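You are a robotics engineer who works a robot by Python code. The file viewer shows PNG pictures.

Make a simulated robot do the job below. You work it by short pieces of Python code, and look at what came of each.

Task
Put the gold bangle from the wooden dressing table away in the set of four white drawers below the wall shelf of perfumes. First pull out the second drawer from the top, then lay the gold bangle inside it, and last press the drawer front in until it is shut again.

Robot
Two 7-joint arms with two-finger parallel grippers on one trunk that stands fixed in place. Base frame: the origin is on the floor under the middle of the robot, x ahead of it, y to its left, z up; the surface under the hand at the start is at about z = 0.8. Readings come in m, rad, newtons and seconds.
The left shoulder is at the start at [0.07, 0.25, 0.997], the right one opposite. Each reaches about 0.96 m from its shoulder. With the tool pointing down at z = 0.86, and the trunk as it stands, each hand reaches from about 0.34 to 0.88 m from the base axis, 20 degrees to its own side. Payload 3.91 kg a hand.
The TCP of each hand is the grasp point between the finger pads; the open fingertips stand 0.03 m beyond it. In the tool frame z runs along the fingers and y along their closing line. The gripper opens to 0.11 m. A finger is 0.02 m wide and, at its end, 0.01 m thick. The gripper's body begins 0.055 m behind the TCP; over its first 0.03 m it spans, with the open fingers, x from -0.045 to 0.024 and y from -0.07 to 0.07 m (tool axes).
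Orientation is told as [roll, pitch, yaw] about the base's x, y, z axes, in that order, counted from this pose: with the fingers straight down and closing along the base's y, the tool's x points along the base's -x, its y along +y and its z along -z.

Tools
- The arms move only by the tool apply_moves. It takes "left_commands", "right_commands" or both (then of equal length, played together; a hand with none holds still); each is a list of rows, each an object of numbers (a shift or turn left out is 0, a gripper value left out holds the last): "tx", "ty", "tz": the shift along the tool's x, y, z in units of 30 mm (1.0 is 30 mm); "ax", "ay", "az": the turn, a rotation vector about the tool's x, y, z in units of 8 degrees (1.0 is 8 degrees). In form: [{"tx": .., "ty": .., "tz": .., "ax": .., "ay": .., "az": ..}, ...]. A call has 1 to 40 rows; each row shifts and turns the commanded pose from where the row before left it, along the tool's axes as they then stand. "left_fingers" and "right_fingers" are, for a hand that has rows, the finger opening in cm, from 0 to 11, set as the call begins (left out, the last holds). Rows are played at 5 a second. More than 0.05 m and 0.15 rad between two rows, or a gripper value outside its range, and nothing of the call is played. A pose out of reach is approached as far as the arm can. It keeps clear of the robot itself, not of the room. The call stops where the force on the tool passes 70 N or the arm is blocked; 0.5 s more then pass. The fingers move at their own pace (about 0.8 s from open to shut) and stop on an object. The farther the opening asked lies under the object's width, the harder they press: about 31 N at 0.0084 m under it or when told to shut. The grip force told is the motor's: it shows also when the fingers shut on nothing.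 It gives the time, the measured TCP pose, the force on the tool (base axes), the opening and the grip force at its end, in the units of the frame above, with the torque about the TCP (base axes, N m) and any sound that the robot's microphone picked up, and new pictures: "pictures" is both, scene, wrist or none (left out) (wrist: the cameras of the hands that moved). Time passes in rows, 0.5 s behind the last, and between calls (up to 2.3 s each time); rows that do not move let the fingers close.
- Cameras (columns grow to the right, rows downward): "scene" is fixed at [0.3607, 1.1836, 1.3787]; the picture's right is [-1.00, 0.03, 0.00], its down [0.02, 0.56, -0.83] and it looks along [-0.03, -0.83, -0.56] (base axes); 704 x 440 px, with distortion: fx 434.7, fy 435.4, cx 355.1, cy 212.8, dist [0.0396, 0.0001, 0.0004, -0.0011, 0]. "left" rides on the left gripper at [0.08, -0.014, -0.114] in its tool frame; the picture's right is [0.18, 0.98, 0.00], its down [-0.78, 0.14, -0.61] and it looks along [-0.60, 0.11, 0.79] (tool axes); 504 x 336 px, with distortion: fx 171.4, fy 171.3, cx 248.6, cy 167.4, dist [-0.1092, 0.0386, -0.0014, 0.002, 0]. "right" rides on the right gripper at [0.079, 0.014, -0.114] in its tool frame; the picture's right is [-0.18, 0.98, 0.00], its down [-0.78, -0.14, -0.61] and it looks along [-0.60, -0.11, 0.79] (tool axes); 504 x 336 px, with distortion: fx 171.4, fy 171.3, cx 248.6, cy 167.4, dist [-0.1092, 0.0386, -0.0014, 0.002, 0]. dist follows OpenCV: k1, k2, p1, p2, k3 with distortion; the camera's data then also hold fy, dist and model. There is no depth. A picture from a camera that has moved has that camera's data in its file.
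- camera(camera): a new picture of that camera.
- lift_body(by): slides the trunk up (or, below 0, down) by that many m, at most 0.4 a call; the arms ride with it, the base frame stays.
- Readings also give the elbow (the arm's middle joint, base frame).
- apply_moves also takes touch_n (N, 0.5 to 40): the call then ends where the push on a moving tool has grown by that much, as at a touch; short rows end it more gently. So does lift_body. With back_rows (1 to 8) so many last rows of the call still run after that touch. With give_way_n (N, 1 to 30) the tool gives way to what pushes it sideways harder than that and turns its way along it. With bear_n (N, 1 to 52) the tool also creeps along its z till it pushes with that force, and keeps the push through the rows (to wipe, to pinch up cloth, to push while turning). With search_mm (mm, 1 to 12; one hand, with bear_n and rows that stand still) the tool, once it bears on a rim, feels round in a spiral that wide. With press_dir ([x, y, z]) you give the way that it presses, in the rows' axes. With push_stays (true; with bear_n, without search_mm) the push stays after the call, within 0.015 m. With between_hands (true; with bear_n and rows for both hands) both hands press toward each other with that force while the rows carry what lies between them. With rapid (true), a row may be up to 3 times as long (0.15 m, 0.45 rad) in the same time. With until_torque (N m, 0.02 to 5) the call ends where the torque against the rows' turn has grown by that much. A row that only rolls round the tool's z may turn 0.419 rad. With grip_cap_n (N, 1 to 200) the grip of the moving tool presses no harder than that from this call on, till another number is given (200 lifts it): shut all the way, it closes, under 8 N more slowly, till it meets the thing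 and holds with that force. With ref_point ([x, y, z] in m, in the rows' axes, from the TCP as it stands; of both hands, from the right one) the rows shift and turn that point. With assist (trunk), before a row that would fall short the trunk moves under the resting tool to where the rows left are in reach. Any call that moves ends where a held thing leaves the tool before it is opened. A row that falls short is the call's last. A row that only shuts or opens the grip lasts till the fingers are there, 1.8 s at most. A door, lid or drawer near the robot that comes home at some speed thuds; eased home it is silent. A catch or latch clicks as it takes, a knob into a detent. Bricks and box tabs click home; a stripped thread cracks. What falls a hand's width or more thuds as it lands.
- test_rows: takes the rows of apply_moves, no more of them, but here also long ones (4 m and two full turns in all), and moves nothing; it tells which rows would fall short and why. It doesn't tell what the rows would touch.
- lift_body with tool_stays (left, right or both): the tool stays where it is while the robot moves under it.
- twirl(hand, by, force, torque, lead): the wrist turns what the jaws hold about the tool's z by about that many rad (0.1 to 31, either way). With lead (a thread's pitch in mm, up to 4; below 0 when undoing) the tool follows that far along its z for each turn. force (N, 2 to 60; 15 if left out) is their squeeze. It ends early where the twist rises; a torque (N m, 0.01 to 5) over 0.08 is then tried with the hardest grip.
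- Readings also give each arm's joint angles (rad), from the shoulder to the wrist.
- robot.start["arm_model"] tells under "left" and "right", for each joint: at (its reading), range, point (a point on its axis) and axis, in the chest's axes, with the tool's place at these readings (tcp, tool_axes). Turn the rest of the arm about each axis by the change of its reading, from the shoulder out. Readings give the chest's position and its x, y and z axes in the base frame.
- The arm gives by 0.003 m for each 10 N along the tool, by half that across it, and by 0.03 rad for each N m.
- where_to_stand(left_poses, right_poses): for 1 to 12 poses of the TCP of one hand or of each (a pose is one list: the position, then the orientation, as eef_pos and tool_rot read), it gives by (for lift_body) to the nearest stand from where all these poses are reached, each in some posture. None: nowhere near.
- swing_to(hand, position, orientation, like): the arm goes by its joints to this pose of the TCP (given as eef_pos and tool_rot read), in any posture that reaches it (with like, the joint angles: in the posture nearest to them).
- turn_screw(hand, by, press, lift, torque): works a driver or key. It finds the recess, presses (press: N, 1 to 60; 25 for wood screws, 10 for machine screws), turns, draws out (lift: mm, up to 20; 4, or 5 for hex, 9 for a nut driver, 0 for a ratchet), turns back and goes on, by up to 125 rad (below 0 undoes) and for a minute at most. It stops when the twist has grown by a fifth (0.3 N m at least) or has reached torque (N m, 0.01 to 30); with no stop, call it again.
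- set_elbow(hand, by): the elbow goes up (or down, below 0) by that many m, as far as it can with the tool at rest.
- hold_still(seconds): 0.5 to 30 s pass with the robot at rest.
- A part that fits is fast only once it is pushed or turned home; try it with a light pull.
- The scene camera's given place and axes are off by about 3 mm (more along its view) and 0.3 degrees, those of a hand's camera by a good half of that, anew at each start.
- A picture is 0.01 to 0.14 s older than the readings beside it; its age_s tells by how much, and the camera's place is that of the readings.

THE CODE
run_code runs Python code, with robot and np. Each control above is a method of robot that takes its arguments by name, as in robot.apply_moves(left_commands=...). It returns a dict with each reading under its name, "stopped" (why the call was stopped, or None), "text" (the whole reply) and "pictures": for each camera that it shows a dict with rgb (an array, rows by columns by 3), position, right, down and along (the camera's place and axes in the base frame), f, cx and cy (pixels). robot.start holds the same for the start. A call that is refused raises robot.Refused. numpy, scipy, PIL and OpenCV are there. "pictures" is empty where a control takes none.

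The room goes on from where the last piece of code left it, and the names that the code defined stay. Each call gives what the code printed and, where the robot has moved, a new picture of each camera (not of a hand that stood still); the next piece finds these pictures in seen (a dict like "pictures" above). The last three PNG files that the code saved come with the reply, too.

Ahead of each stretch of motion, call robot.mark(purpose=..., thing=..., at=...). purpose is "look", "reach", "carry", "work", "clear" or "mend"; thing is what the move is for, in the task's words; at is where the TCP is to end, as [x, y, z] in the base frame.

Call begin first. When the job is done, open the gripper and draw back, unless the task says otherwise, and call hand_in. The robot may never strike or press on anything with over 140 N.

Request:
begin()

```text
The code runs in /workdir/runs/start0.
time: 0.0
left_eef_pos: [0.3844, 0.4235, 1.0663]
left_tool_rot: [-0.001, 0.001, 0.001]
left_force: [-0.2, -0.1, 0.1]
left_ft_torque: [0.01, 0.03, 0.0]
left_finger_gap: 0.1099
left_finger_force: 0.2
left_joint angles: [2.674, 1.337, -2.026, 2.03, 2.082, -2.014, 0.752]
left_elbow: [0.1278, 0.6361, 1.0895]
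right_eef_pos: [0.5971, 0.0799, 1.0374]
right_tool_rot: [-0.001, -0.001, 0.002]
right_force: [0.0, -1.0, 0.5]
right_ft_torque: [0.04, 0.0, 0.03]
right_finger_gap: 0.1098
right_finger_force: 0.0
right_joint angles: [1.738, -0.002, -1.159, 1.196, 1.58, -2.012, 1.232]
right_elbow: [0.4647, -0.2287, 1.0729]
trunk travel left (down, up): [-0.432, 0.508]
chest position: [0.0028, 0.0024, 0.9963]
chest axes: [[1.0, 0.0004, -0.0034], [-0.0004, 1.0, -0.002], [0.0034, 0.002, 1.0]]
at 0 s; pictures: scene, right, left
```

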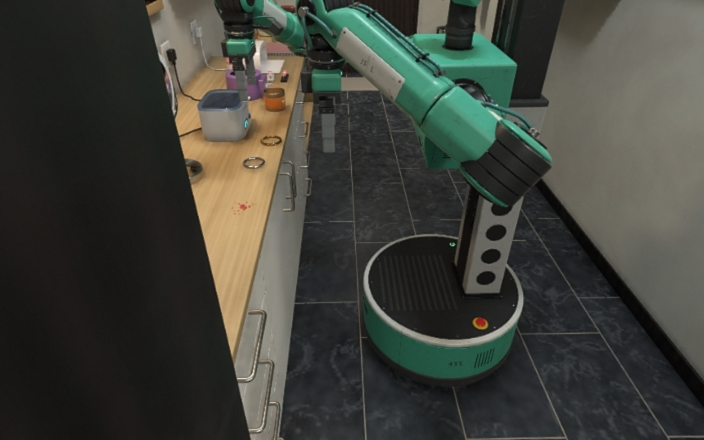

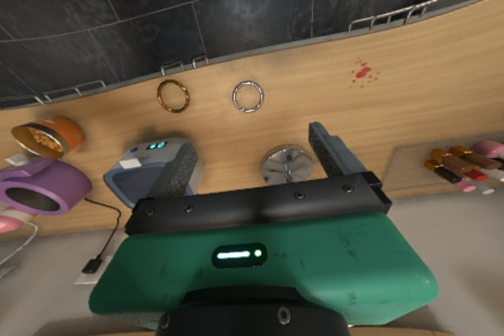

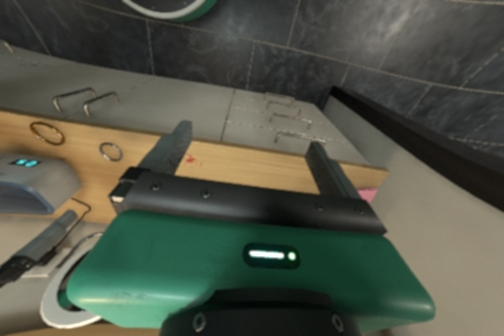

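```python
from PIL import Image
import cv2, json
S=robot.start
print(S.keys())
print(S['text'])
print(json.dumps(S['arm_model'],default=str))
P0=S['pictures']
for k,p in P0.items():
    print(k,{a:b for a,b in p.items() if a!='rgb'})
    im=Image.fromarray(p['rgb']); im.resize((im.width*3,im.height*3),Image.LANCZOS).save(k+'0.png')
```

```text
dict_keys(['stopped', 'text', 'time', 'left_eef_pos', 'left_tool_rot', 'left_force', 'left_ft_torque', 'left_finger_gap', 'left_finger_force', 'left_joint angles', 'left_elbow', 'right_eef_pos', 'right_tool_rot', 'right_force', 'right_ft_torque', 'right_finger_gap', 'right_finger_force', 'right_joint angles', 'right_elbow', 'trunk travel left (down, up)', 'chest position', 'chest axes', 'pictures', 'arm_model'])
time: 0.0
left_eef_pos: [0.3844, 0.4235, 1.0663]
left_tool_rot: [-0.001, 0.001, 0.001]
left_force: [-0.2, -0.1, 0.1]
left_ft_torque: [0.01, 0.03, 0.0]
left_finger_gap: 0.1099
left_finger_force: 0.2
left_joint angles: [2.674, 1.337, -2.026, 2.03, 2.082, -2.014, 0.752]
left_elbow: [0.1278, 0.6361, 1.0895]
right_eef_pos: [0.5971, 0.0799, 1.0374]
right_tool_rot: [-0.001, -0.001, 0.002]
right_force: [0.0, -1.0, 0.5]
right_ft_torque: [0.04, 0.0, 0.03]
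right_finger_gap: 0.1098
right_finger_force: 0.0
right_joint angles: [1.738, -0.002, -1.159, 1.196, 1.58, -2.012, 1.232]
right_elbow: [0.4647, -0.2287, 1.0729]
trunk travel left (down, up): [-0.432, 0.508]
chest position: [0.0028, 0.0024, 0.9963]
chest axes: [[1.0, 0.0004, -0.0034], [-0.0004, 1.0, -0.002], [0.0034, 0.002, 1.0]]
{"left": {"at": [2.67454, 1.33657, -2.02685, 2.03017, 2.08131, -2.01341, 0.75241], "range": [[-1.15192, 2.96706], [-0.40143, 2.56563], [-2.56563, 2.56563], [0.03491, 2.51327], [-2.86234, 2.86234], [-2.00713, 2.00713], [-3.00197, 3.00197]], "point": [[0.0666, 0.1724, 0.0009], [0.0666, 0.248, 0.0011], [0.079, 0.3647, 0.0262], [0.1238, 0.6327, 0.0966], [0.2104, 0.575, 0.1564], [0.3757, 0.4193, 0.2647], [0.3761, 0.4195, 0.2097]], "axis": [[0.0, -1.0, -0.002], [-0.8944, -0.0009, 0.4472], [-0.1038, -0.9723, -0.2096], [0.6114, 0.1038, -0.7844], [-0.6571, 0.619, -0.4303], [-0.6834, -0.73, -0.0064], [-0.006, -0.0031, 1.0]], "slides": [false, false, false, false, false, false, false], "tcp": [0.3769, 0.4199, 0.0747], "tool_axes": [[-1.0, 0.0001, -0.006], [0.0001, 1.0, 0.0031], [0.006, 0.0031, -1.0]]}, "right": {"at": [1.73835, -0.00105, -1.1589, 1.19555, 1.57987, -2.01167, 1.23238], "range": [[-1.15192, 2.96706], [-0.40143, 2.56563], [-2.56563, 2.56563], [0.03491, 2.51327], [-2.86234, 2.86234], [-2.00713, 2.00713], [-3.00197, 3.00197]], "point": [[0.0666, -0.1764, 0.0002], [0.0666, -0.252, 0.0001], [0.1848, -0.2519, 0.0205], [0.4594, -0.2334, 0.076], [0.5134, -0.1392, 0.1273], [0.5881, 0.0752, 0.2357], [0.5884, 0.0754, 0.1807]], "axis": [[0.0, -1.0, -0.002], [0.1701, 0.002, -0.9854], [0.9854, 0.0008, 0.1701], [-0.1554, -0.4021, 0.9023], [0.2969, 0.8521, 0.4309], [0.9435, -0.3312, 0.0048], [0.006, 0.0027, -1.0]], "slides": [false, false, false, false, false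, false, false], "tcp": [0.5892, 0.0757, 0.0457], "tool_axes": [[-1.0, -0.0008, -0.0061], [-0.0008, 1.0, 0.0027], [0.006, 0.0027, -1.0]]}}
scene {'position': array([0.3607, 1.1836, 1.3787]), 'right': array([-0.9994,  0.0343,  0.    ]), 'down': array([ 0.0192,  0.5594, -0.8287]), 'along': array([-0.0284, -0.8282, -0.5598]), 'f': 434.7, 'cx': 355.1, 'cy': 212.8, 'fy': 435.4, 'dist': array([ 0.0396,  0.0001,  0.0004, -0.0011,  0.    ]), 'model': 'radial', 'age_s': 0.044}
right {'position': array([0.5179, 0.0953, 1.1509]), 'right': array([ 0.1777,  0.9841, -0.0017]), 'down': array([ 0.7764, -0.1392,  0.6147]), 'along': array([ 0.6047, -0.1105, -0.7888]), 'f': 171.4, 'cx': 248.6, 'cy': 167.4, 'fy': 171.3, 'dist': array([-0.1092,  0.0386, -0.0014,  0.002 ,  0.    ]), 'model': 'radial', 'age_s': 0.031}
left {'position': array([0.3044, 0.4109, 1.1803]), 'right': array([-1.789e-01,  9.838e-01, -2.000e-04]), 'down': array([0.7754, 0.1411, 0.6155]), 'along': array([ 0.6056,  0.11  , -0.7881]), 'f': 171.4, 'cx': 248.6, 'cy': 167.4, 'fy': 171.3, 'dist': array([-0.1092,  0.0386, -0.0014,  0.002 ,  0.    ]), 'model': 'radial', 'age_s': 0.016}
at 0 s; pictures: right0.png, left0.png
```

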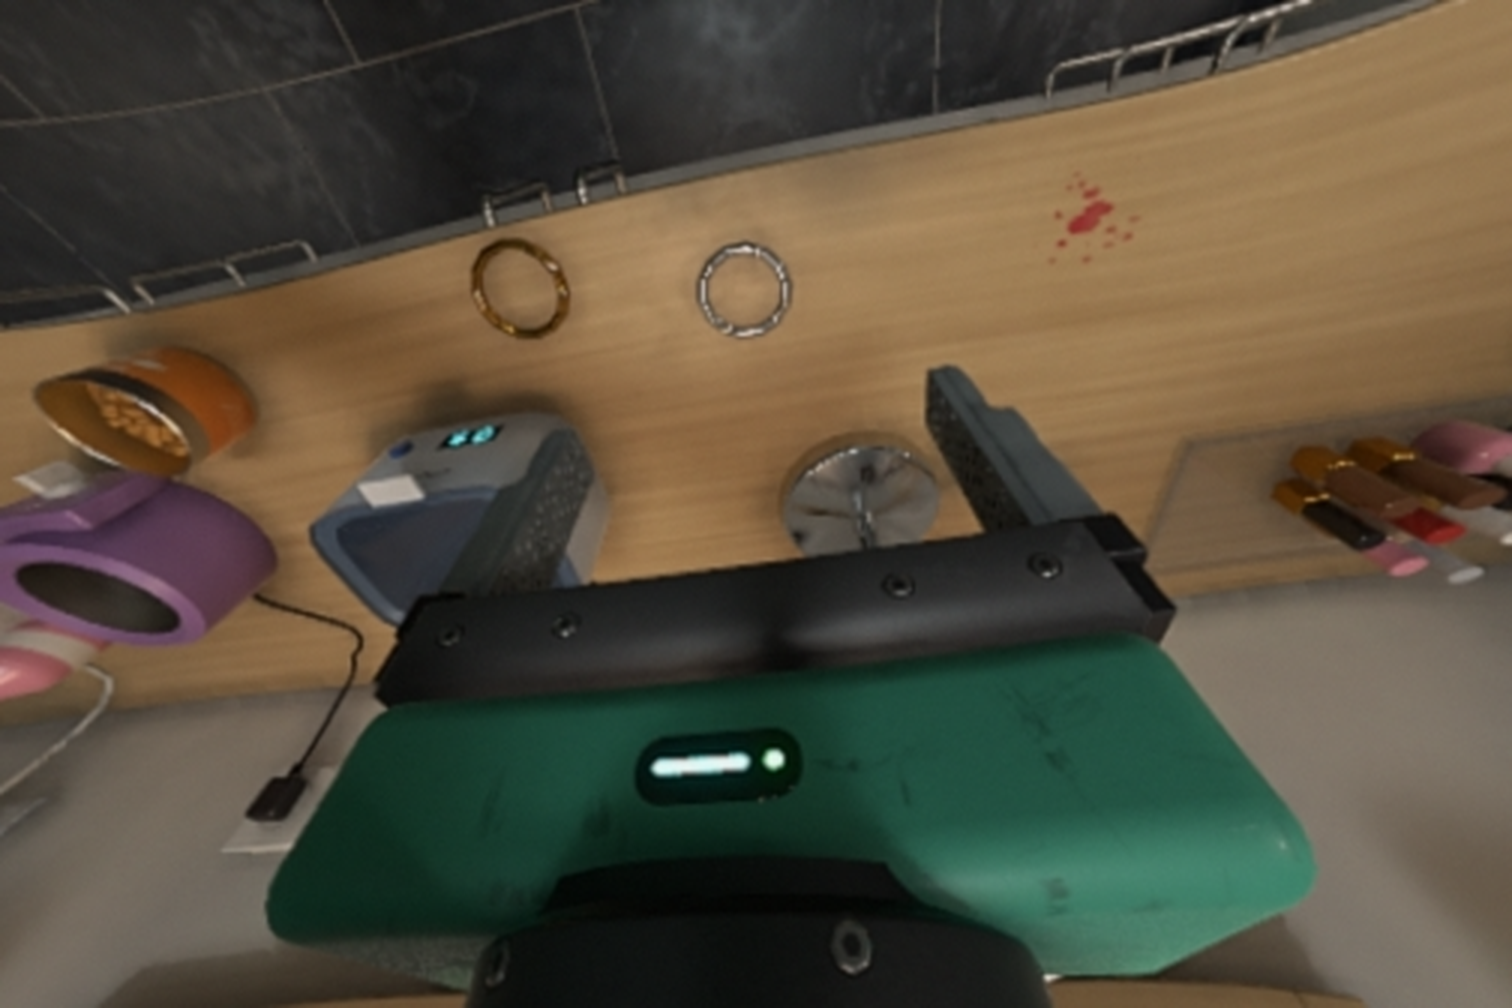

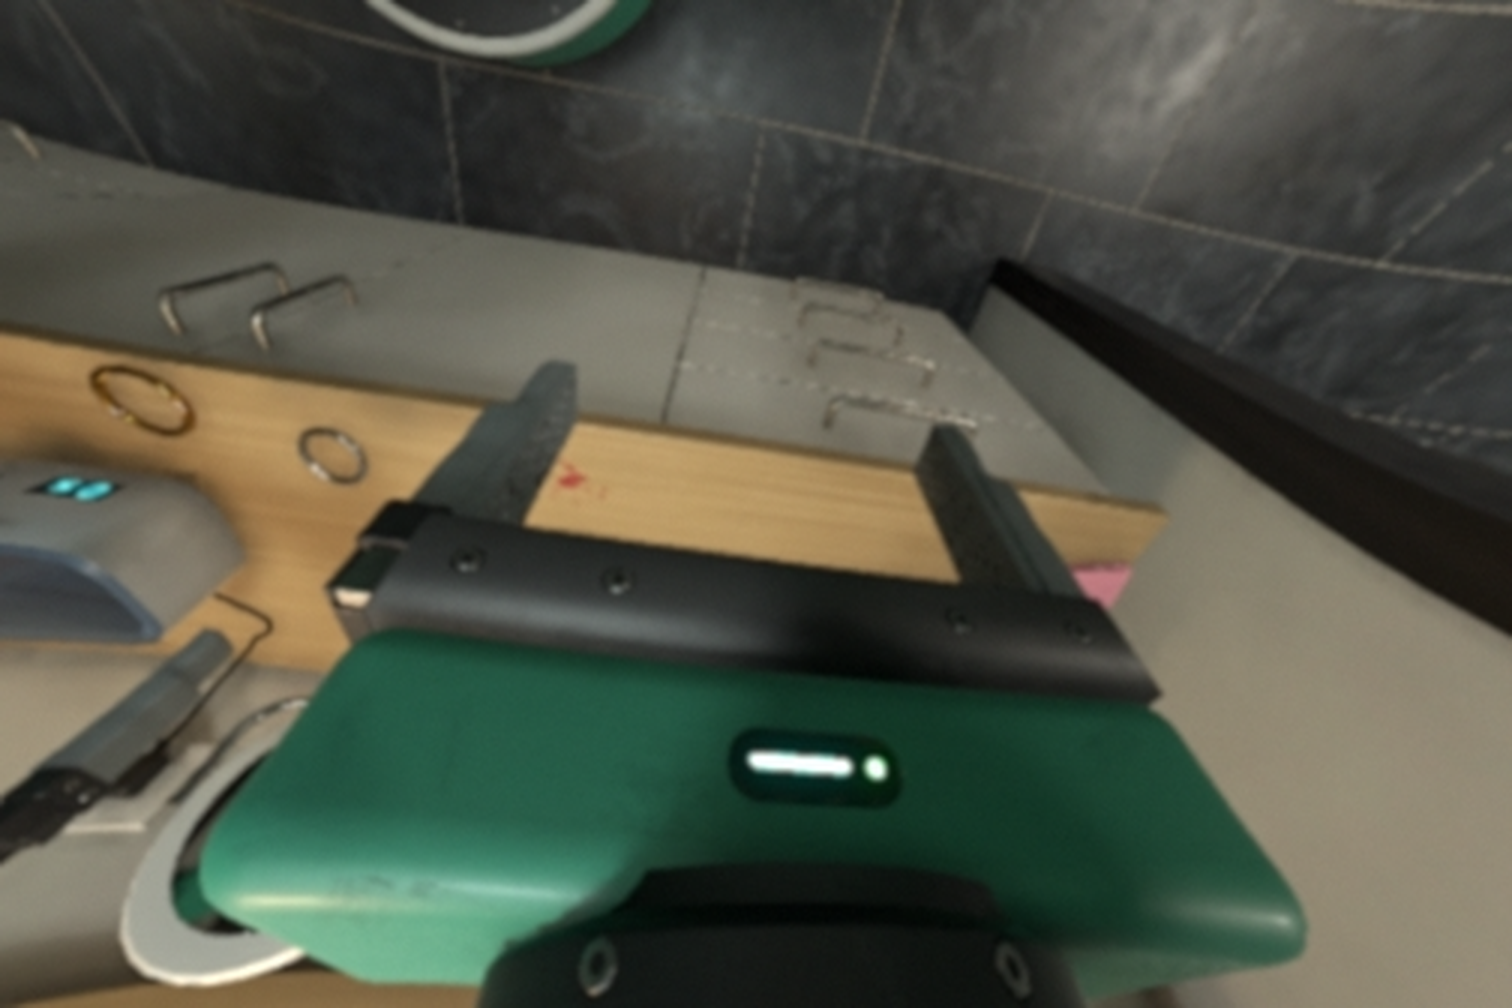

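View /workdir/runs/start0/scene0.png

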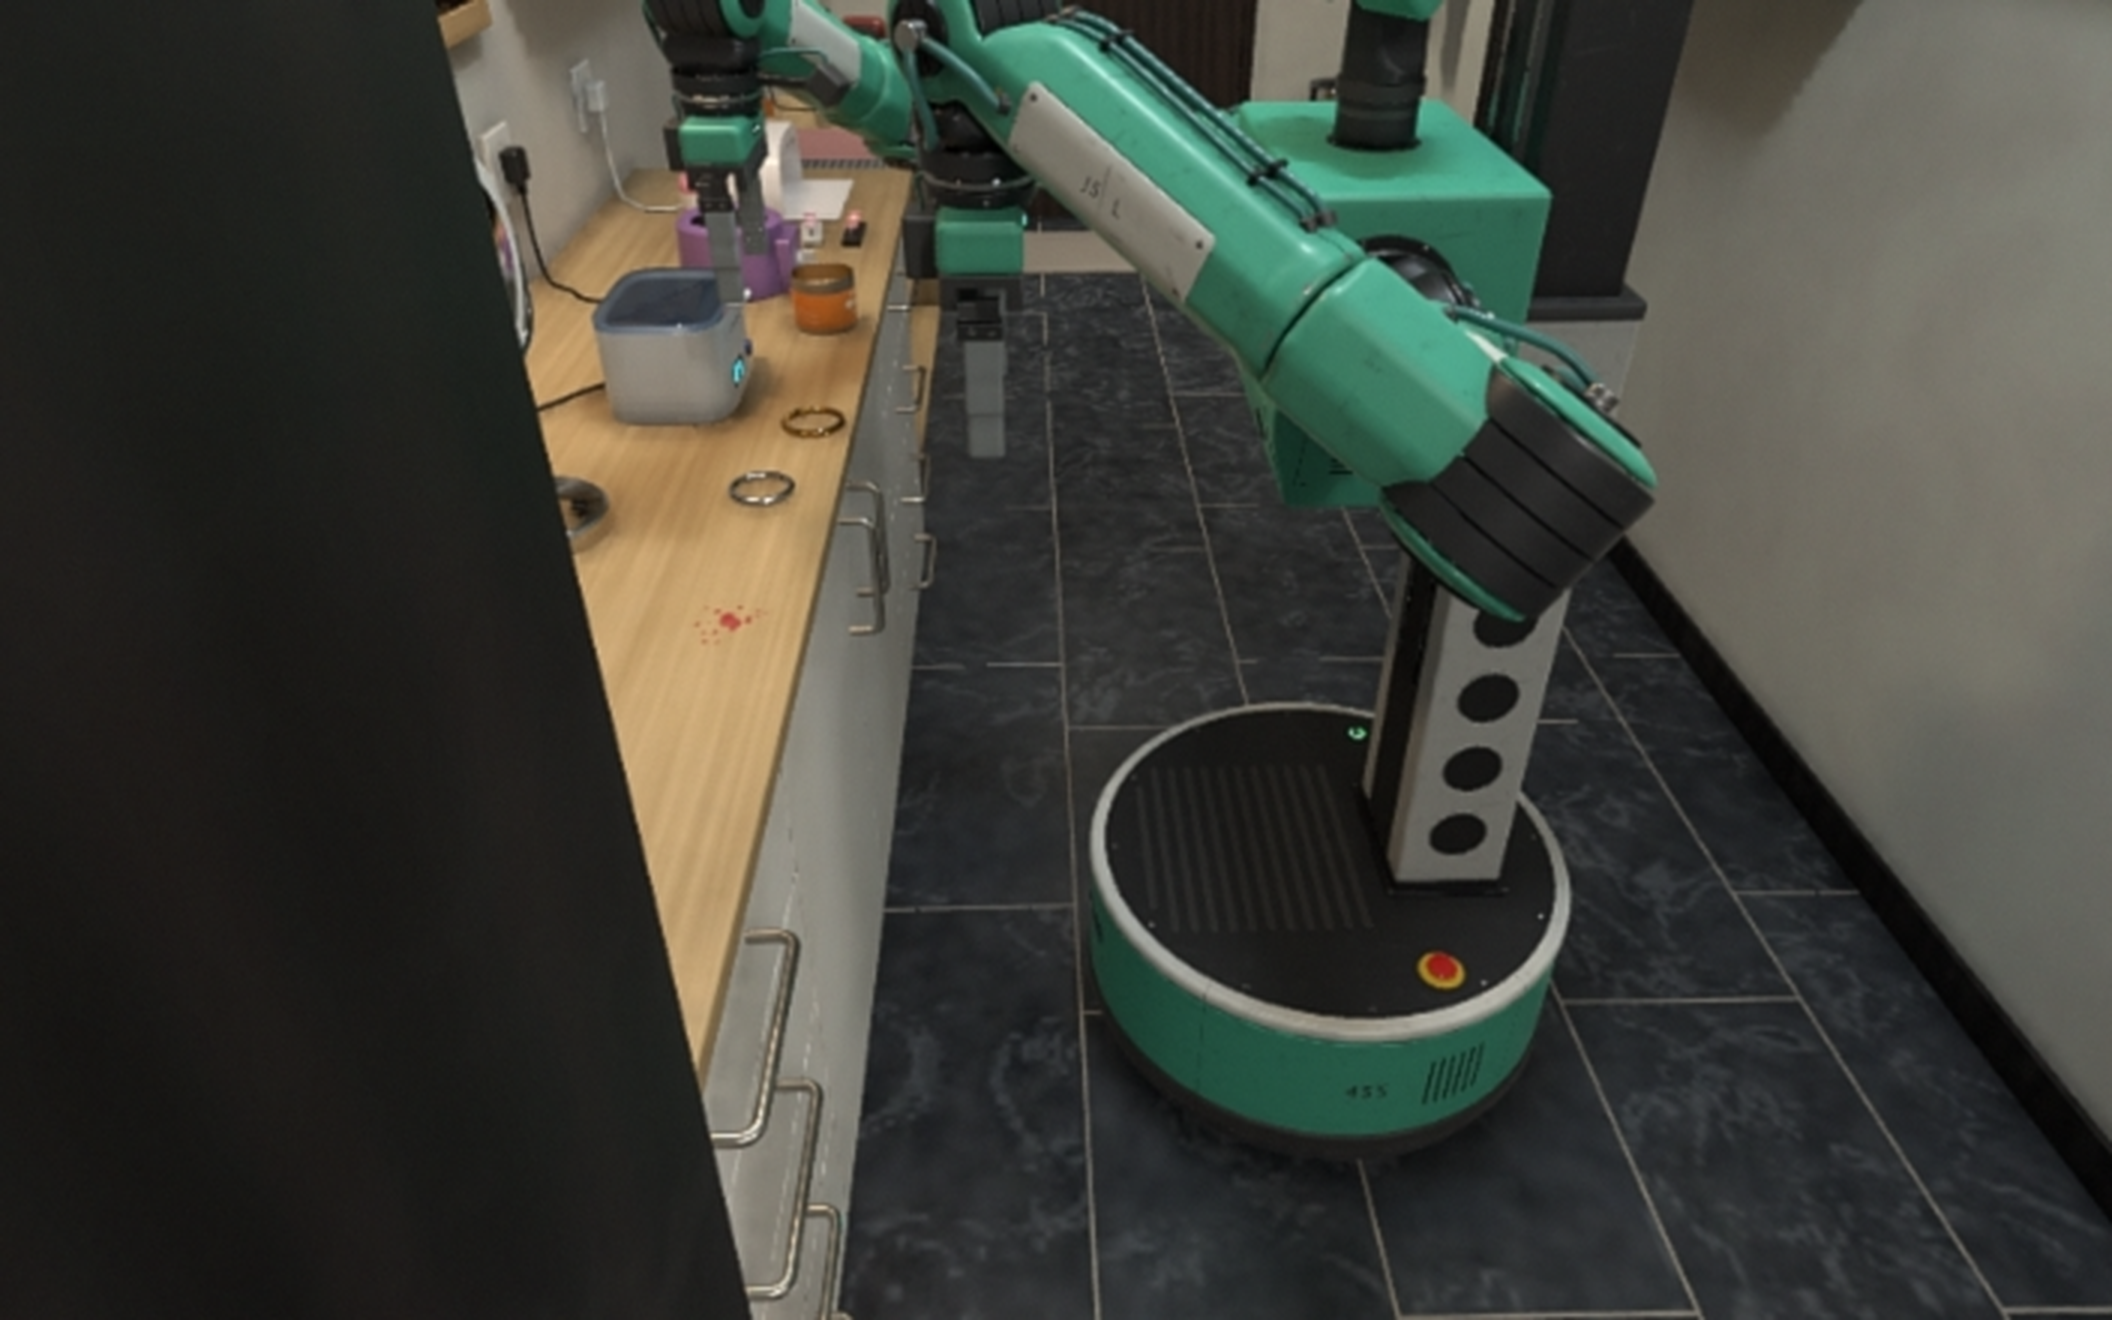

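```python
from scipy.spatial.transform import Rotation as Rot
def KK(p): return np.array([[p['f'],0,p['cx']],[0,p['fy'],p['cy']],[0,0,1.]])
def RR(p):
    M=np.array([p['right'],p['down'],p['along']]).T
    u,s,v=np.linalg.svd(M); return u@v
def ray(p,u,v):
    n=cv2.undistortPointsIter(np.array([[[u,v]]],float),KK(p),np.array(p['dist'],float),None,None,(3,200,1e-10))[0,0]
    d=RR(p)@np.array([n[0],n[1],1.]); return np.array(p['position'],float),d/np.linalg.norm(d)
def proj(p,X):
    X=np.atleast_2d(np.array(X,float)); c=(X-p['position'])@RR(p)
    x=c[:,0]/c[:,2];y=c[:,1]/c[:,2];k1,k2,p1,p2,k3=p['dist'];r2=x*x+y*y
    f=1+k1*r2+k2*r2*r2
    xd=x*f+2*p1*x*y+p2*(r2+2*x*x); yd=y*f+p1*(r2+2*y*y)+2*p2*x*y
    o=np.c_[p['f']*xd+p['cx'],p['fy']*yd+p['cy']]; o[c[:,2]<=0]=-1e4
    return o
def onplane(p,u,v,ax,val):
    o,d=ray(p,u,v); return o+d*(val-o[ax])/d[ax]
def tri(obs):
    A=np.zeros((3,3));b=np.zeros(3);rs=[]
    for p,u,v in obs:
        o,d=ray(p,u,v);M=np.eye(3)-np.outer(d,d);A+=M;b+=M@o;rs.append((o,M))
    X=np.linalg.solve(A,b); return X.round(4),[round(float(np.linalg.norm(M@(X-o))),4) for o,M in rs]
def t3(u,v): return ((u+.5)/3-.5,(v+.5)/3-.5)
def crop(p,box,s,name,gain=1.0):
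    a=np.clip(p['rgb'].astype(float)*gain,0,255).astype(np.uint8)
    im=Image.fromarray(a).crop(box); im.resize((im.width*s,im.height*s),Image.BICUBIC).save(name)
def ortho(p,o,eu,ev,W,H,name=None):
    U,V=np.meshgrid(np.arange(W),np.arange(H))
    X=np.array(o)+U.reshape(-1,1)*np.array(eu)+V.reshape(-1,1)*np.array(ev)
    m=proj(p,X).reshape(H,W,2).astype(np.float32)
    im=cv2.remap(p['rgb'],m[...,0],m[...,1],cv2.INTER_CUBIC)
    if name: Image.fromarray(im).save(name)
    return im
sc,L,R=P0['scene'],P0['left'],P0['right']
print('gold',tri([(sc,*t3(813,422)),(L,*t3(142,400)),(R,*t3(520,288))]))
print('silver',tri([(sc,*t3(762,488)),(L,*t3(332,455)),(R,*t3(744,290))]))
print('stain',tri([(sc,*t3(730,622)),(L,*t3(571,480)),(R,*t3(1085,220))]))
print('h1 right foot',tri([(sc,*t3(748,937)),(L,*t3(828,427))]))
print('h1 right corner',tri([(sc,*t3(793,938)),(L,*t3(835,399)),(R,*t3(1053,69))]))
print('h1 left corner',tri([(sc,*t3(750,1138)),(L,*t3(978,417))]))
print('h2 right foot',tri([(sc,*t3(778,1086)),(L,*t3(810,365))]))
print('h2 right corner',tri([(sc,*t3(817,1087)),(L,*t3(815,343)),(R,*t3(1119,57))]))
print('h2 left corner',tri([(sc,*t3(787,1293)),(L,*t3(935,363))]))
print('h3 right corner',tri([(sc,*t3(835,1212)),(L,*t3(803,307)),(R,*t3(1168,46))]))
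crop(sc,(270,40,330,220),8,'a.png',1.3)
crop(L,(210,70,400,190),8,'b.png',1.3)
crop(sc,(220,290,310,440),8,'c.png',1.3)
```

```text
gold (array([ 0.5779, -0.0689,  0.8072]), [0.002, 0.0023, 0.0008])
silver (array([0.6081, 0.0766, 0.8064]), [0.002, 0.0025, 0.0006])
stain (array([0.6007, 0.2973, 0.8002]), [0.0022, 0.0029, 0.0017])
h1 right foot (array([0.5565, 0.5435, 0.7036]), [0.0016, 0.0016])
h1 right corner (array([0.5428, 0.4655, 0.6003]), [0.0153, 0.1017, 0.0985])
h1 left corner (array([0.523 , 0.7006, 0.6996]), [0.0078, 0.0078])
h2 right foot (array([0.556 , 0.5404, 0.5405]), [0.0014, 0.0014])
h2 right corner (array([0.5348, 0.5134, 0.4857]), [0.0109, 0.0367, 0.0321])
h2 left corner (array([0.5232, 0.702 , 0.542 ]), [0.0034, 0.0034])
h3 right corner (array([0.5244, 0.553 , 0.411 ]), [0.007, 0.0195, 0.0155])
at 0 s; pictures: a.png, b.png, c.png
```

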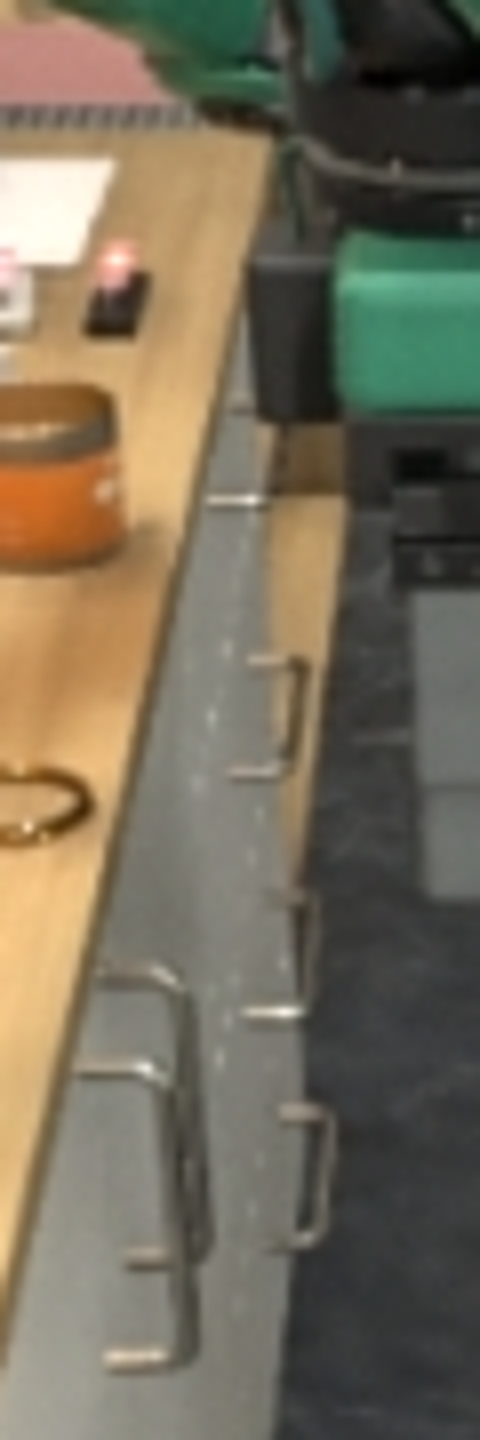

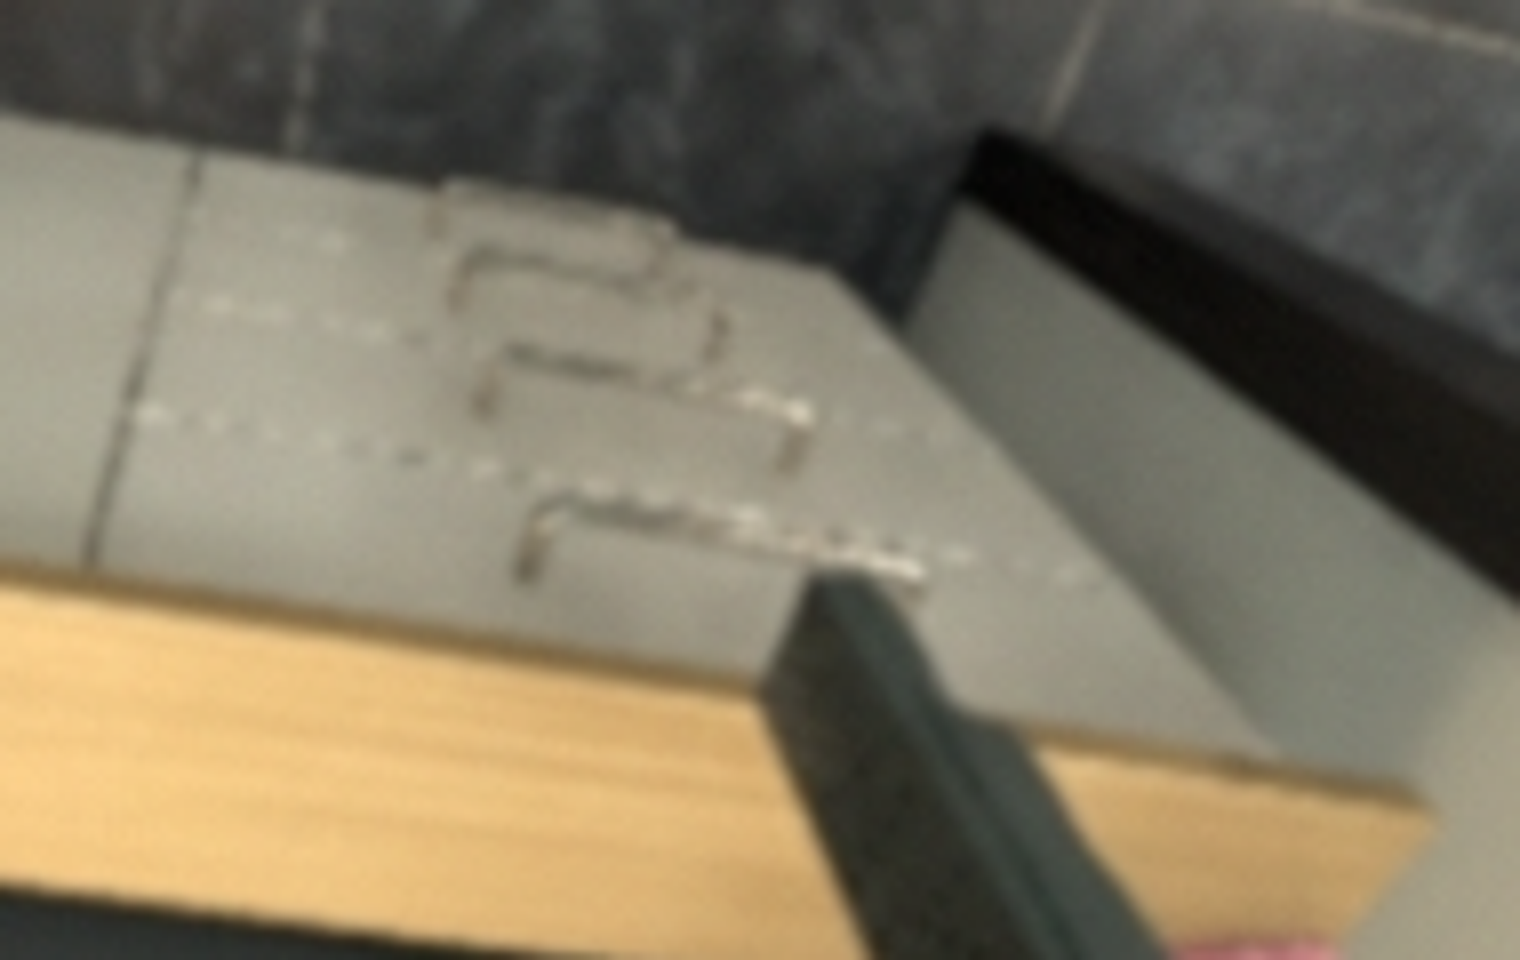

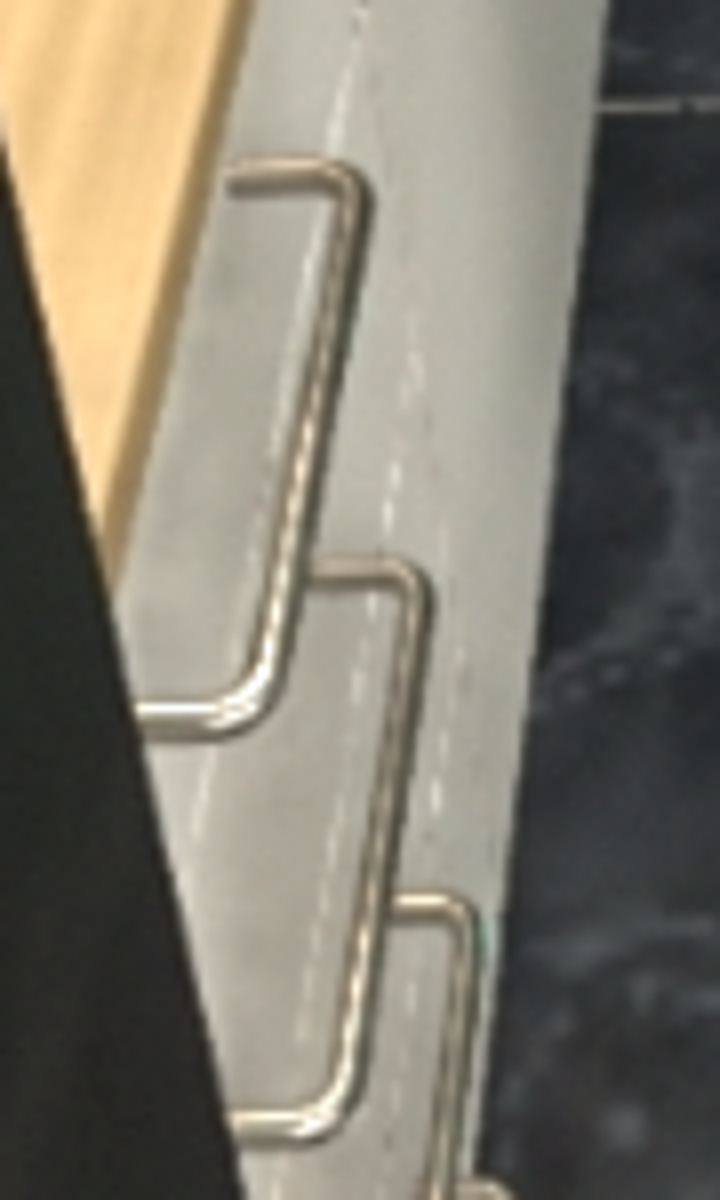

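```python
def c8(u,v,x0,y0,s=8): return (x0+(u+.5)/s-.5,y0+(v+.5)/s-.5)
for uv in [(230,408),(208,500),(248,660),(230,773),(268,895),(243,1013),(280,1110),(265,1245),(98,970),(75,1068),(125,1257),(105,1358)]:
    print(uv,onplane(sc,*c8(*uv,270,40),0,0.556).round(3))
print('R')
for uv in [(1050,97),(1115,88),(1165,72),(1217,72),(1272,45),(317,260),(243,285),(153,305),(130,312)]:
    print(uv,onplane(R,*t3(*uv),0,0.556).round(3))
for uv in [(1053,69),(1119,57),(1168,46),(1235,25),(305,243),(230,262),(135,283),(105,290)]:
    print(uv,onplane(R,*t3(*uv),0,0.522).round(3))
a=ortho(L,[0.556,1.1,0.85],[0,-.002,0],[0,0,-.002],1100,430)
b=ortho(sc,[0.556,1.1,0.85],[0,-.002,0],[0,0,-.002],1100,430)
Image.fromarray(np.vstack([a,b])).save('a.png')
ims=[ortho(p,[1.05,1.1,0.8],[0,-.0015,0],[-.0015,0,0],1400,400) for p in (sc,L,R)]
Image.fromarray(np.vstack(ims)).save('b.png')
```

```text
(230, 408) [ 0.556 -0.825  0.713]
(208, 500) [ 0.556 -0.664  0.716]
(248, 660) [ 0.556 -0.817  0.562]
(230, 773) [ 0.556 -0.663  0.557]
(268, 895) [ 0.556 -0.831  0.399]
(243, 1013) [ 0.556 -0.629  0.422]
(280, 1110) [ 0.556 -0.804  0.258]
(265, 1245) [ 0.556 -0.647  0.252]
(98, 970) [ 0.556 -0.096  0.724]
(75, 1068) [ 0.556 -0.012  0.725]
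(125, 1257) [ 0.556 -0.087  0.592]
(105, 1358) [ 0.556 -0.006  0.594]
R
(1050, 97) [0.556 0.501 0.305]
(1115, 88) [0.556 0.53  0.4  ]
(1165, 72) [0.556 0.643 0.307]
(1217, 72) [0.556 0.546 0.53 ]
(1272, 45) [0.556 0.721 0.358]
(317, 260) [ 0.556 -0.649  0.271]
(243, 285) [ 0.556 -0.624  0.45 ]
(153, 305) [ 0.556 -0.73   0.483]
(130, 312) [ 0.556 -0.699  0.536]
(1053, 69) [0.522 0.29  0.743]
(1119, 57) [0.522 0.27  0.847]
(1168, 46) [0.522 0.27  0.879]
(1235, 25) [0.522 0.323 0.837]
(305, 243) [ 0.522 -0.18   0.826]
(230, 262) [ 0.522 -0.2    0.861]
(135, 283) [ 0.522 -0.186  0.922]
(105, 290) [ 0.522 -0.154  0.959]
at 0 s; pictures: a.png, b.png
```

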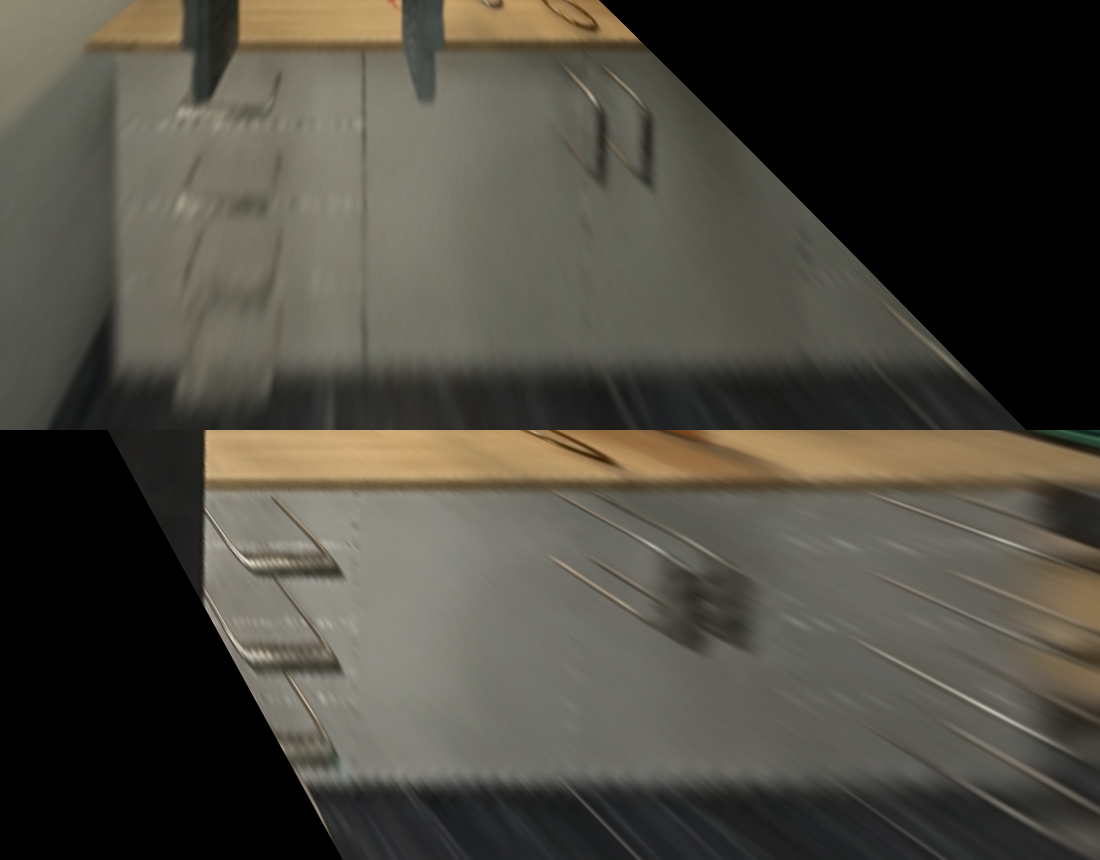

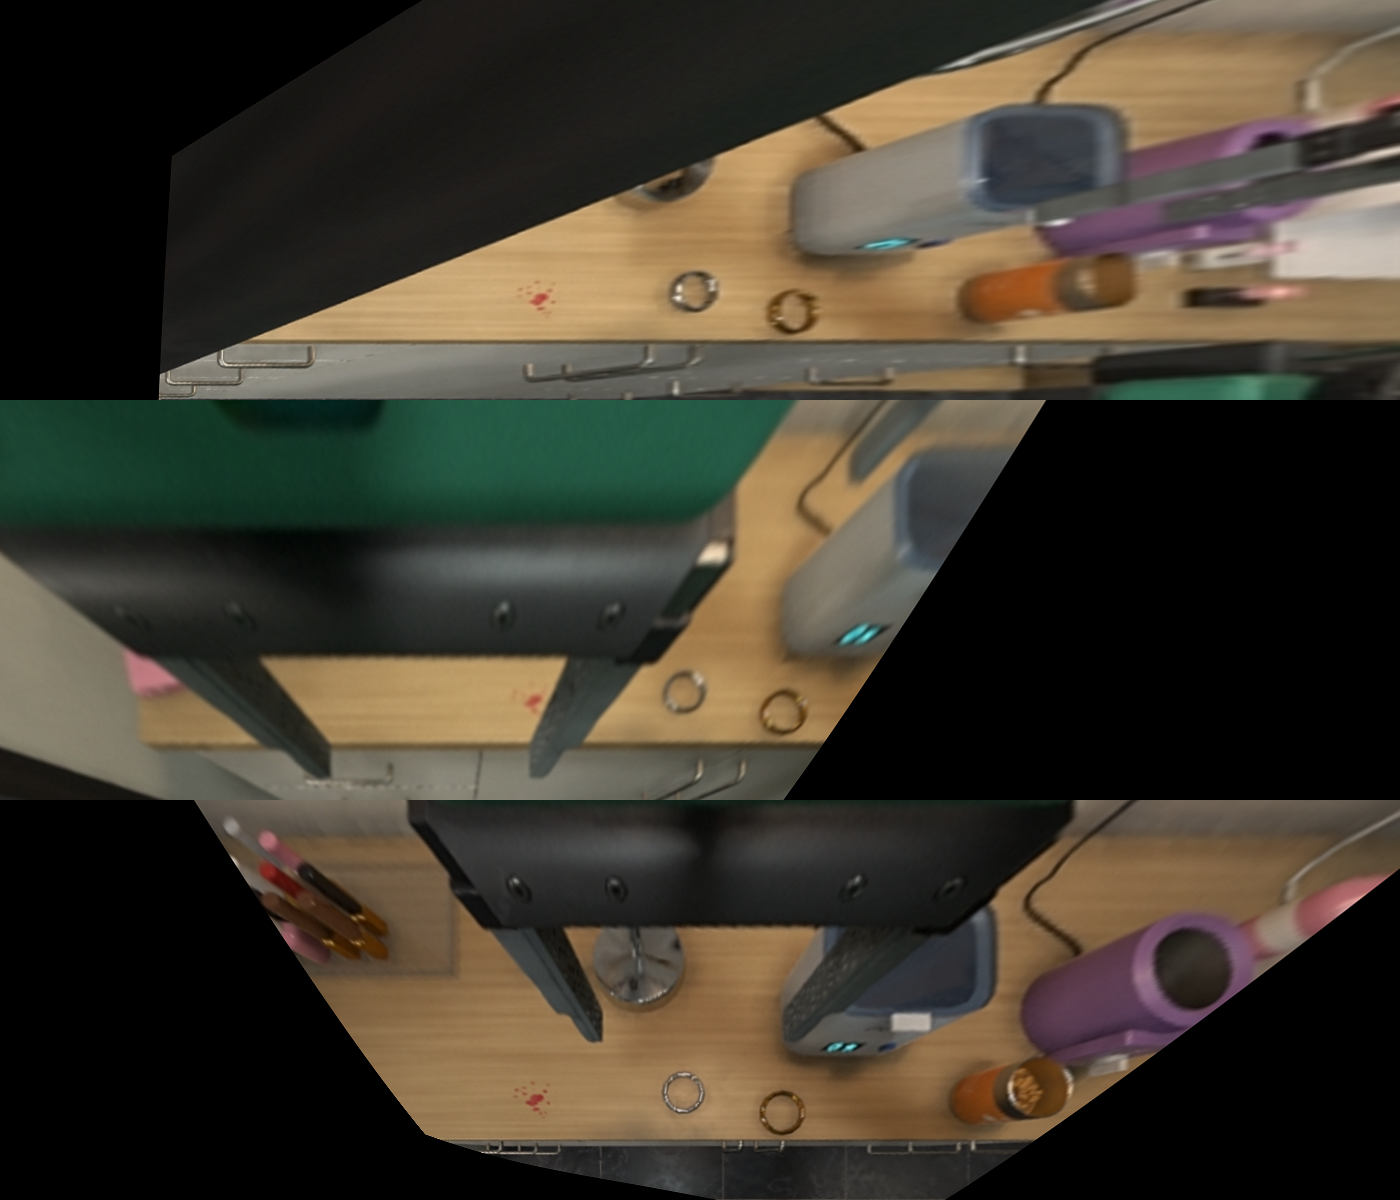

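```python
for uv in [(490,22),(447,45),(485,0),(440,15)]:
    print(uv,[onplane(sc,*t3(*uv),0,x).round(3) for x in (0.99,0.9,0.85)])
print('R')
for uv in [(130,975),(70,1003),(200,1000),(450,988),(1060,980),(1200,975),(1260,1000),(1240,930)]:
    print(uv,[onplane(R,*t3(*uv),0,x).round(3) for x in (0.99,0.88)])
print('L')
for uv in [(0,940),(100,1000),(330,975),(480,990),(1120,1000),(1150,990),(1180,1003)]:
    print(uv,[onplane(L,*t3(*uv),0,x).round(3) for x in (0.99,0.88)])
crop(sc,(130,0,330,100),7,'a.png',1.2)
crop(L,(0,270,504,336),4,'b.png',1.5)
crop(R,(0,270,504,336),4,'c.png',1.5)
print('wall at left')
for uv in [(1003,258),(985,290),(968,330),(1512,540),(1512,640)]:
    print(uv,onplane(L,*t3(*uv),2,0).round(3),onplane(L,*t3(*uv),1,0.89).round(3))
print(onplane(L,*t3(1167,517),2,0.8))
for uv in [(433,0),(750,1319)]: print([onplane(sc,*t3(*uv),1,y).round(3) for y in (0.89,0.95,1.0)])
```

```text
(490, 22) [array([ 0.99 , -0.567,  1.102]), array([ 0.9  , -0.316,  1.142]), array([ 0.85 , -0.177,  1.164])]
(447, 45) [array([ 0.99 , -0.422,  1.102]), array([ 0.9  , -0.192,  1.141]), array([ 0.85 , -0.064,  1.163])]
(485, 0) [array([ 0.99 , -0.568,  1.125]), array([ 0.9  , -0.317,  1.162]), array([ 0.85 , -0.178,  1.182])]
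(440, 15) [array([ 0.99 , -0.424,  1.131]), array([ 0.9  , -0.194,  1.167]), array([ 0.85 , -0.066,  1.186])]
R
(130, 975) [array([ 0.99 , -0.524,  1.069]), array([ 0.88 , -0.38 ,  1.088])]
(70, 1003) [array([ 0.99 , -0.556,  1.077]), array([ 0.88 , -0.405,  1.094])]
(200, 1000) [array([ 0.99 , -0.441,  1.089]), array([ 0.88 , -0.316,  1.103])]
(450, 988) [array([ 0.99 , -0.225,  1.095]), array([ 0.88 , -0.15 ,  1.108])]
(1060, 980) [array([0.99 , 0.22 , 1.097]), array([0.88 , 0.191, 1.11 ])]
(1200, 975) [array([0.99 , 0.304, 1.095]), array([0.88 , 0.255, 1.108])]
(1260, 1000) [array([0.99 , 0.328, 1.103]), array([0.88 , 0.273, 1.114])]
(1240, 930) [array([0.99 , 0.342, 1.074]), array([0.88 , 0.285, 1.092])]
L
(0, 940) [array([ 0.99 , -0.13 ,  1.064]), array([ 0.88 , -0.043,  1.082])]
(100, 1000) [array([ 0.99 , -0.025,  1.106]), array([0.88 , 0.045, 1.118])]
(330, 975) [array([0.99 , 0.135, 1.103]), array([0.88 , 0.18 , 1.116])]
(480, 990) [array([0.99 , 0.273, 1.112]), array([0.88 , 0.295, 1.123])]
(1120, 1000) [array([0.99 , 0.961, 1.103]), array([0.88 , 0.873, 1.115])]
(1150, 990) [array([0.99 , 1.005, 1.093]), array([0.88 , 0.91 , 1.107])]
(1180, 1003) [array([0.99 , 1.035, 1.101]), array([0.88 , 0.935, 1.114])]
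wall at left
(1003, 258) [0.441 1.005 0.   ] [0.415 0.89  0.228]
(985, 290) [0.514 0.995 0.   ] [0.476 0.89  0.212]
(968, 330) [0.609 0.995 0.   ] [0.554 0.89  0.213]
(1512, 540) [0.927 3.016 0.   ] [0.419 0.89  0.963]
(1512, 640) [1.352 3.582 0.   ] [0.463 0.89  1.002]
[0.53839859 0.88744908 0.8       ]
[array([0.476, 0.89 , 1.336]), array([0.453, 0.95 , 1.345]), array([0.433, 1.   , 1.352])]
[array([0.478, 0.89 , 0.852]), array([0.454, 0.95 , 0.96 ]), array([0.434, 1.   , 1.049])]
at 0 s; pictures: a.png
```

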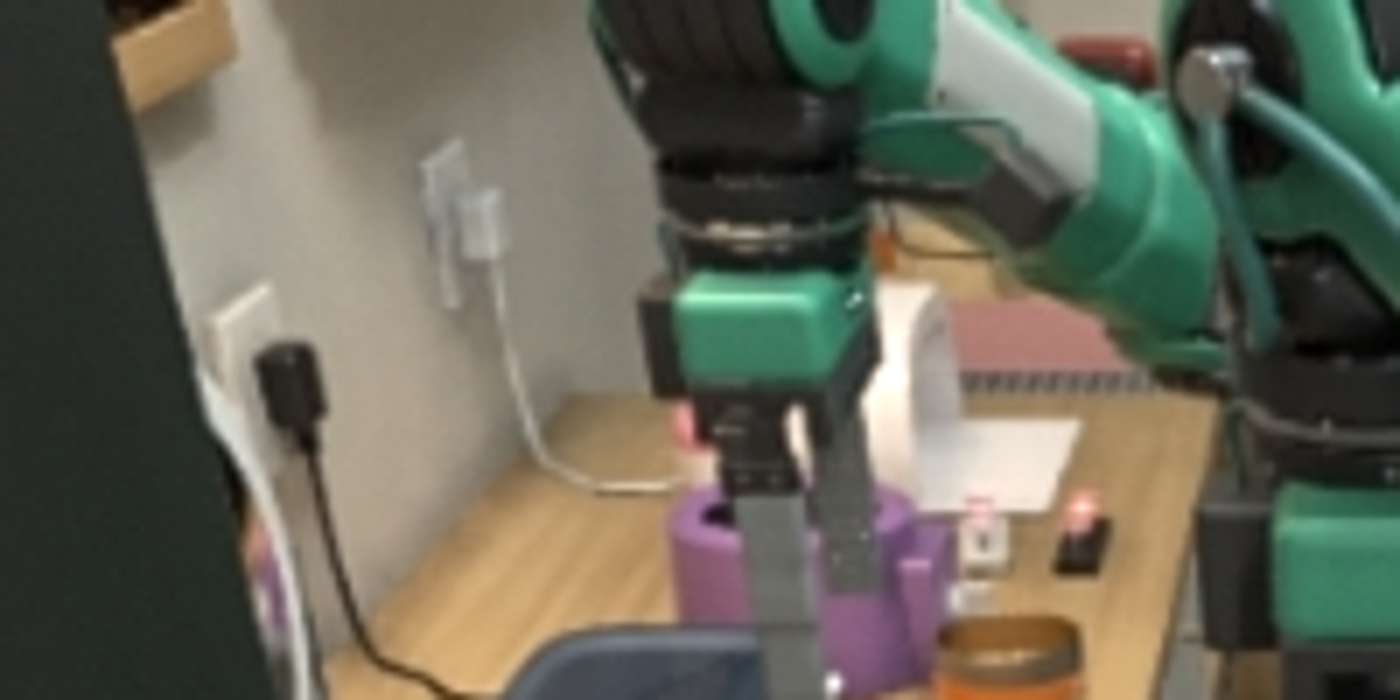

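```python
from scipy.spatial.transform import Slerp, RotationSpline
from scipy.interpolate import PchipInterpolator, CubicSpline
R0=np.diag([-1.,1,-1])
def rpy2R(r): return Rot.from_euler('xyz',r).as_matrix()@R0
def R2rpy(M): return Rot.from_matrix(M@R0.T).as_euler('xyz')
def frame(z,x):
    z=np.array(z,float);z/=np.linalg.norm(z);x=np.array(x,float);x-=z*(x@z);x/=np.linalg.norm(x)
    return np.array([x,np.cross(z,x),z]).T
last=S
def pose(h='left',r=None):
    r=r or last
    return np.array(r[h+'_eef_pos'],float),rpy2R(r[h+'_tool_rot'])
def torows(ps,Rs):
    rows=[]
    for i in range(1,len(ps)):
        t=Rs[i-1].T@(ps[i]-ps[i-1])/0.03; a=Rot.from_matrix(Rs[i-1].T@Rs[i]).as_rotvec()/np.radians(8)
        rows.append(dict(zip(['tx','ty','tz','ax','ay','az'],map(float,np.r_[t,a]))))
    return rows
def path(start,wps,v=0.035,w=0.13,ret=False):
    W=[start]+wps; P=np.array([x[0] for x in W],float); Q=Rot.from_matrix(np.array([x[1] for x in W]))
    seg=[max(np.linalg.norm(P[i+1]-P[i])/v,(Q[i].inv()*Q[i+1]).magnitude()/w,1e-3) for i in range(len(W)-1)]
    s=np.r_[0,np.cumsum(seg)]; fp=PchipInterpolator(s,P); fr=Slerp(s,Q)
    ss=np.linspace(0,s[-1],600); pp=fp(ss); qq=fr(ss)
    c=np.r_[0,np.cumsum(np.maximum(np.linalg.norm(np.diff(pp,axis=0),axis=1)/v,(qq[:-1].inv()*qq[1:]).magnitude()/w)+1e-9)]
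    n=1
    while True:
        k=np.arange(n); sp=np.minimum(1,np.minimum((k+1)/2.5,(n-k)/2.5))
        if sp.sum()>=c[-1]: break
        n+=1
    u=np.clip(np.interp(np.r_[0,np.cumsum(sp)]/sp.sum()*c[-1],c,ss),0,s[-1])
    ps=fp(u);Rs=fr(u).as_matrix()
    return (ps,Rs) if ret else torows(ps,Rs)
def fk(q,h='left',r=None):
    r=r or last; m=S['arm_model'][h]; T=np.eye(4); pts=[]
    for i in range(7):
        p=np.array(m['point'][i]); a=np.array(m['axis'][i]); a=a/np.linalg.norm(a)
        pts.append(T[:3,:3]@p+T[:3,3])
        M=Rot.from_rotvec(a*(q[i]-m['at'][i])).as_matrix(); E=np.eye(4);E[:3,:3]=M;E[:3,3]=p-M@p; T=T@E
    C=np.array(r['chest axes']).T; c=np.array(r['chest position'])
    return c+C@(T[:3,:3]@m['tcp']+T[:3,3]), C@T[:3,:3]@np.array(m['tool_axes']).T, np.array(pts)@C.T+c
print(fk(S['left_joint angles']))
print('back wall',onplane(sc,*t3(1860,895),2,0))
RA=frame([1,0,0],[0,-1,0]); RB=frame([1,0,0],[0,1,0])
for nm,Rh in (('A',RA),('B',RB)):
    rows=path(pose(),[([0.41,0.52,0.88],Rh),([0.45,0.62,0.56],Rh),([0.52,0.62,0.542],Rh),([0.26,0.62,0.542],Rh)],v=0.05,w=0.15)
    print(nm,R2rpy(Rh),len(rows)); print(robot.test_rows(left_commands=rows)['text'])
    print(robot.where_to_stand(left_poses=[[0.52,0.62,0.542,*R2rpy(Rh)],[0.26,0.62,0.542,*R2rpy(Rh)],[0.2,0.62,0.542,*R2rpy(Rh)],[0.578,-0.069,0.83,0,0,0],[0.42,0.6,0.51,0,0,0]])['text'])
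```

```text
(array([0.37962829, 0.42266142, 1.06891247]), array([[-1.00002174e+00,  2.64646755e-04,  2.04622166e-03],
       [ 2.40219567e-04,  1.00000674e+00,  4.74508930e-04],
       [-2.04720907e-03,  4.73071882e-04, -1.00002838e+00]]), array([[0.0693341 , 0.17482844, 0.99662876],
       [0.06930457, 0.25042884, 0.99667756],
       [0.081734  , 0.36719593, 1.02145044],
       [0.12664142, 0.63538837, 1.09104828],
       [0.21345837, 0.57789012, 1.1507288 ],
       [0.37917952, 0.42256024, 1.25891813],
       [0.37936205, 0.42261586, 1.20391622]]))
back wall [-0.83635598 -0.15743277  0.        ]
A [-1.57079633  0.          1.57079633] 30
every row is in reach
by: 0.1
B [ 1.57079633  0.         -1.57079633] 30
left hand would fall short: row 9, 10, 11, 12, 13, 14, 15, 16, 17, 18, 19, 20, 21, 22, 23, 25, 26, 27, 28, 29, 30 (row 9: joint 4 at its end (1 is at the shoulder); short by 0.014 m and 0.122 rad; another posture of the arm reaches the last pose; with assist the robot looks for a place from which the rows are in reach)
by: 0.1
at 0 s; pictures: scene
```

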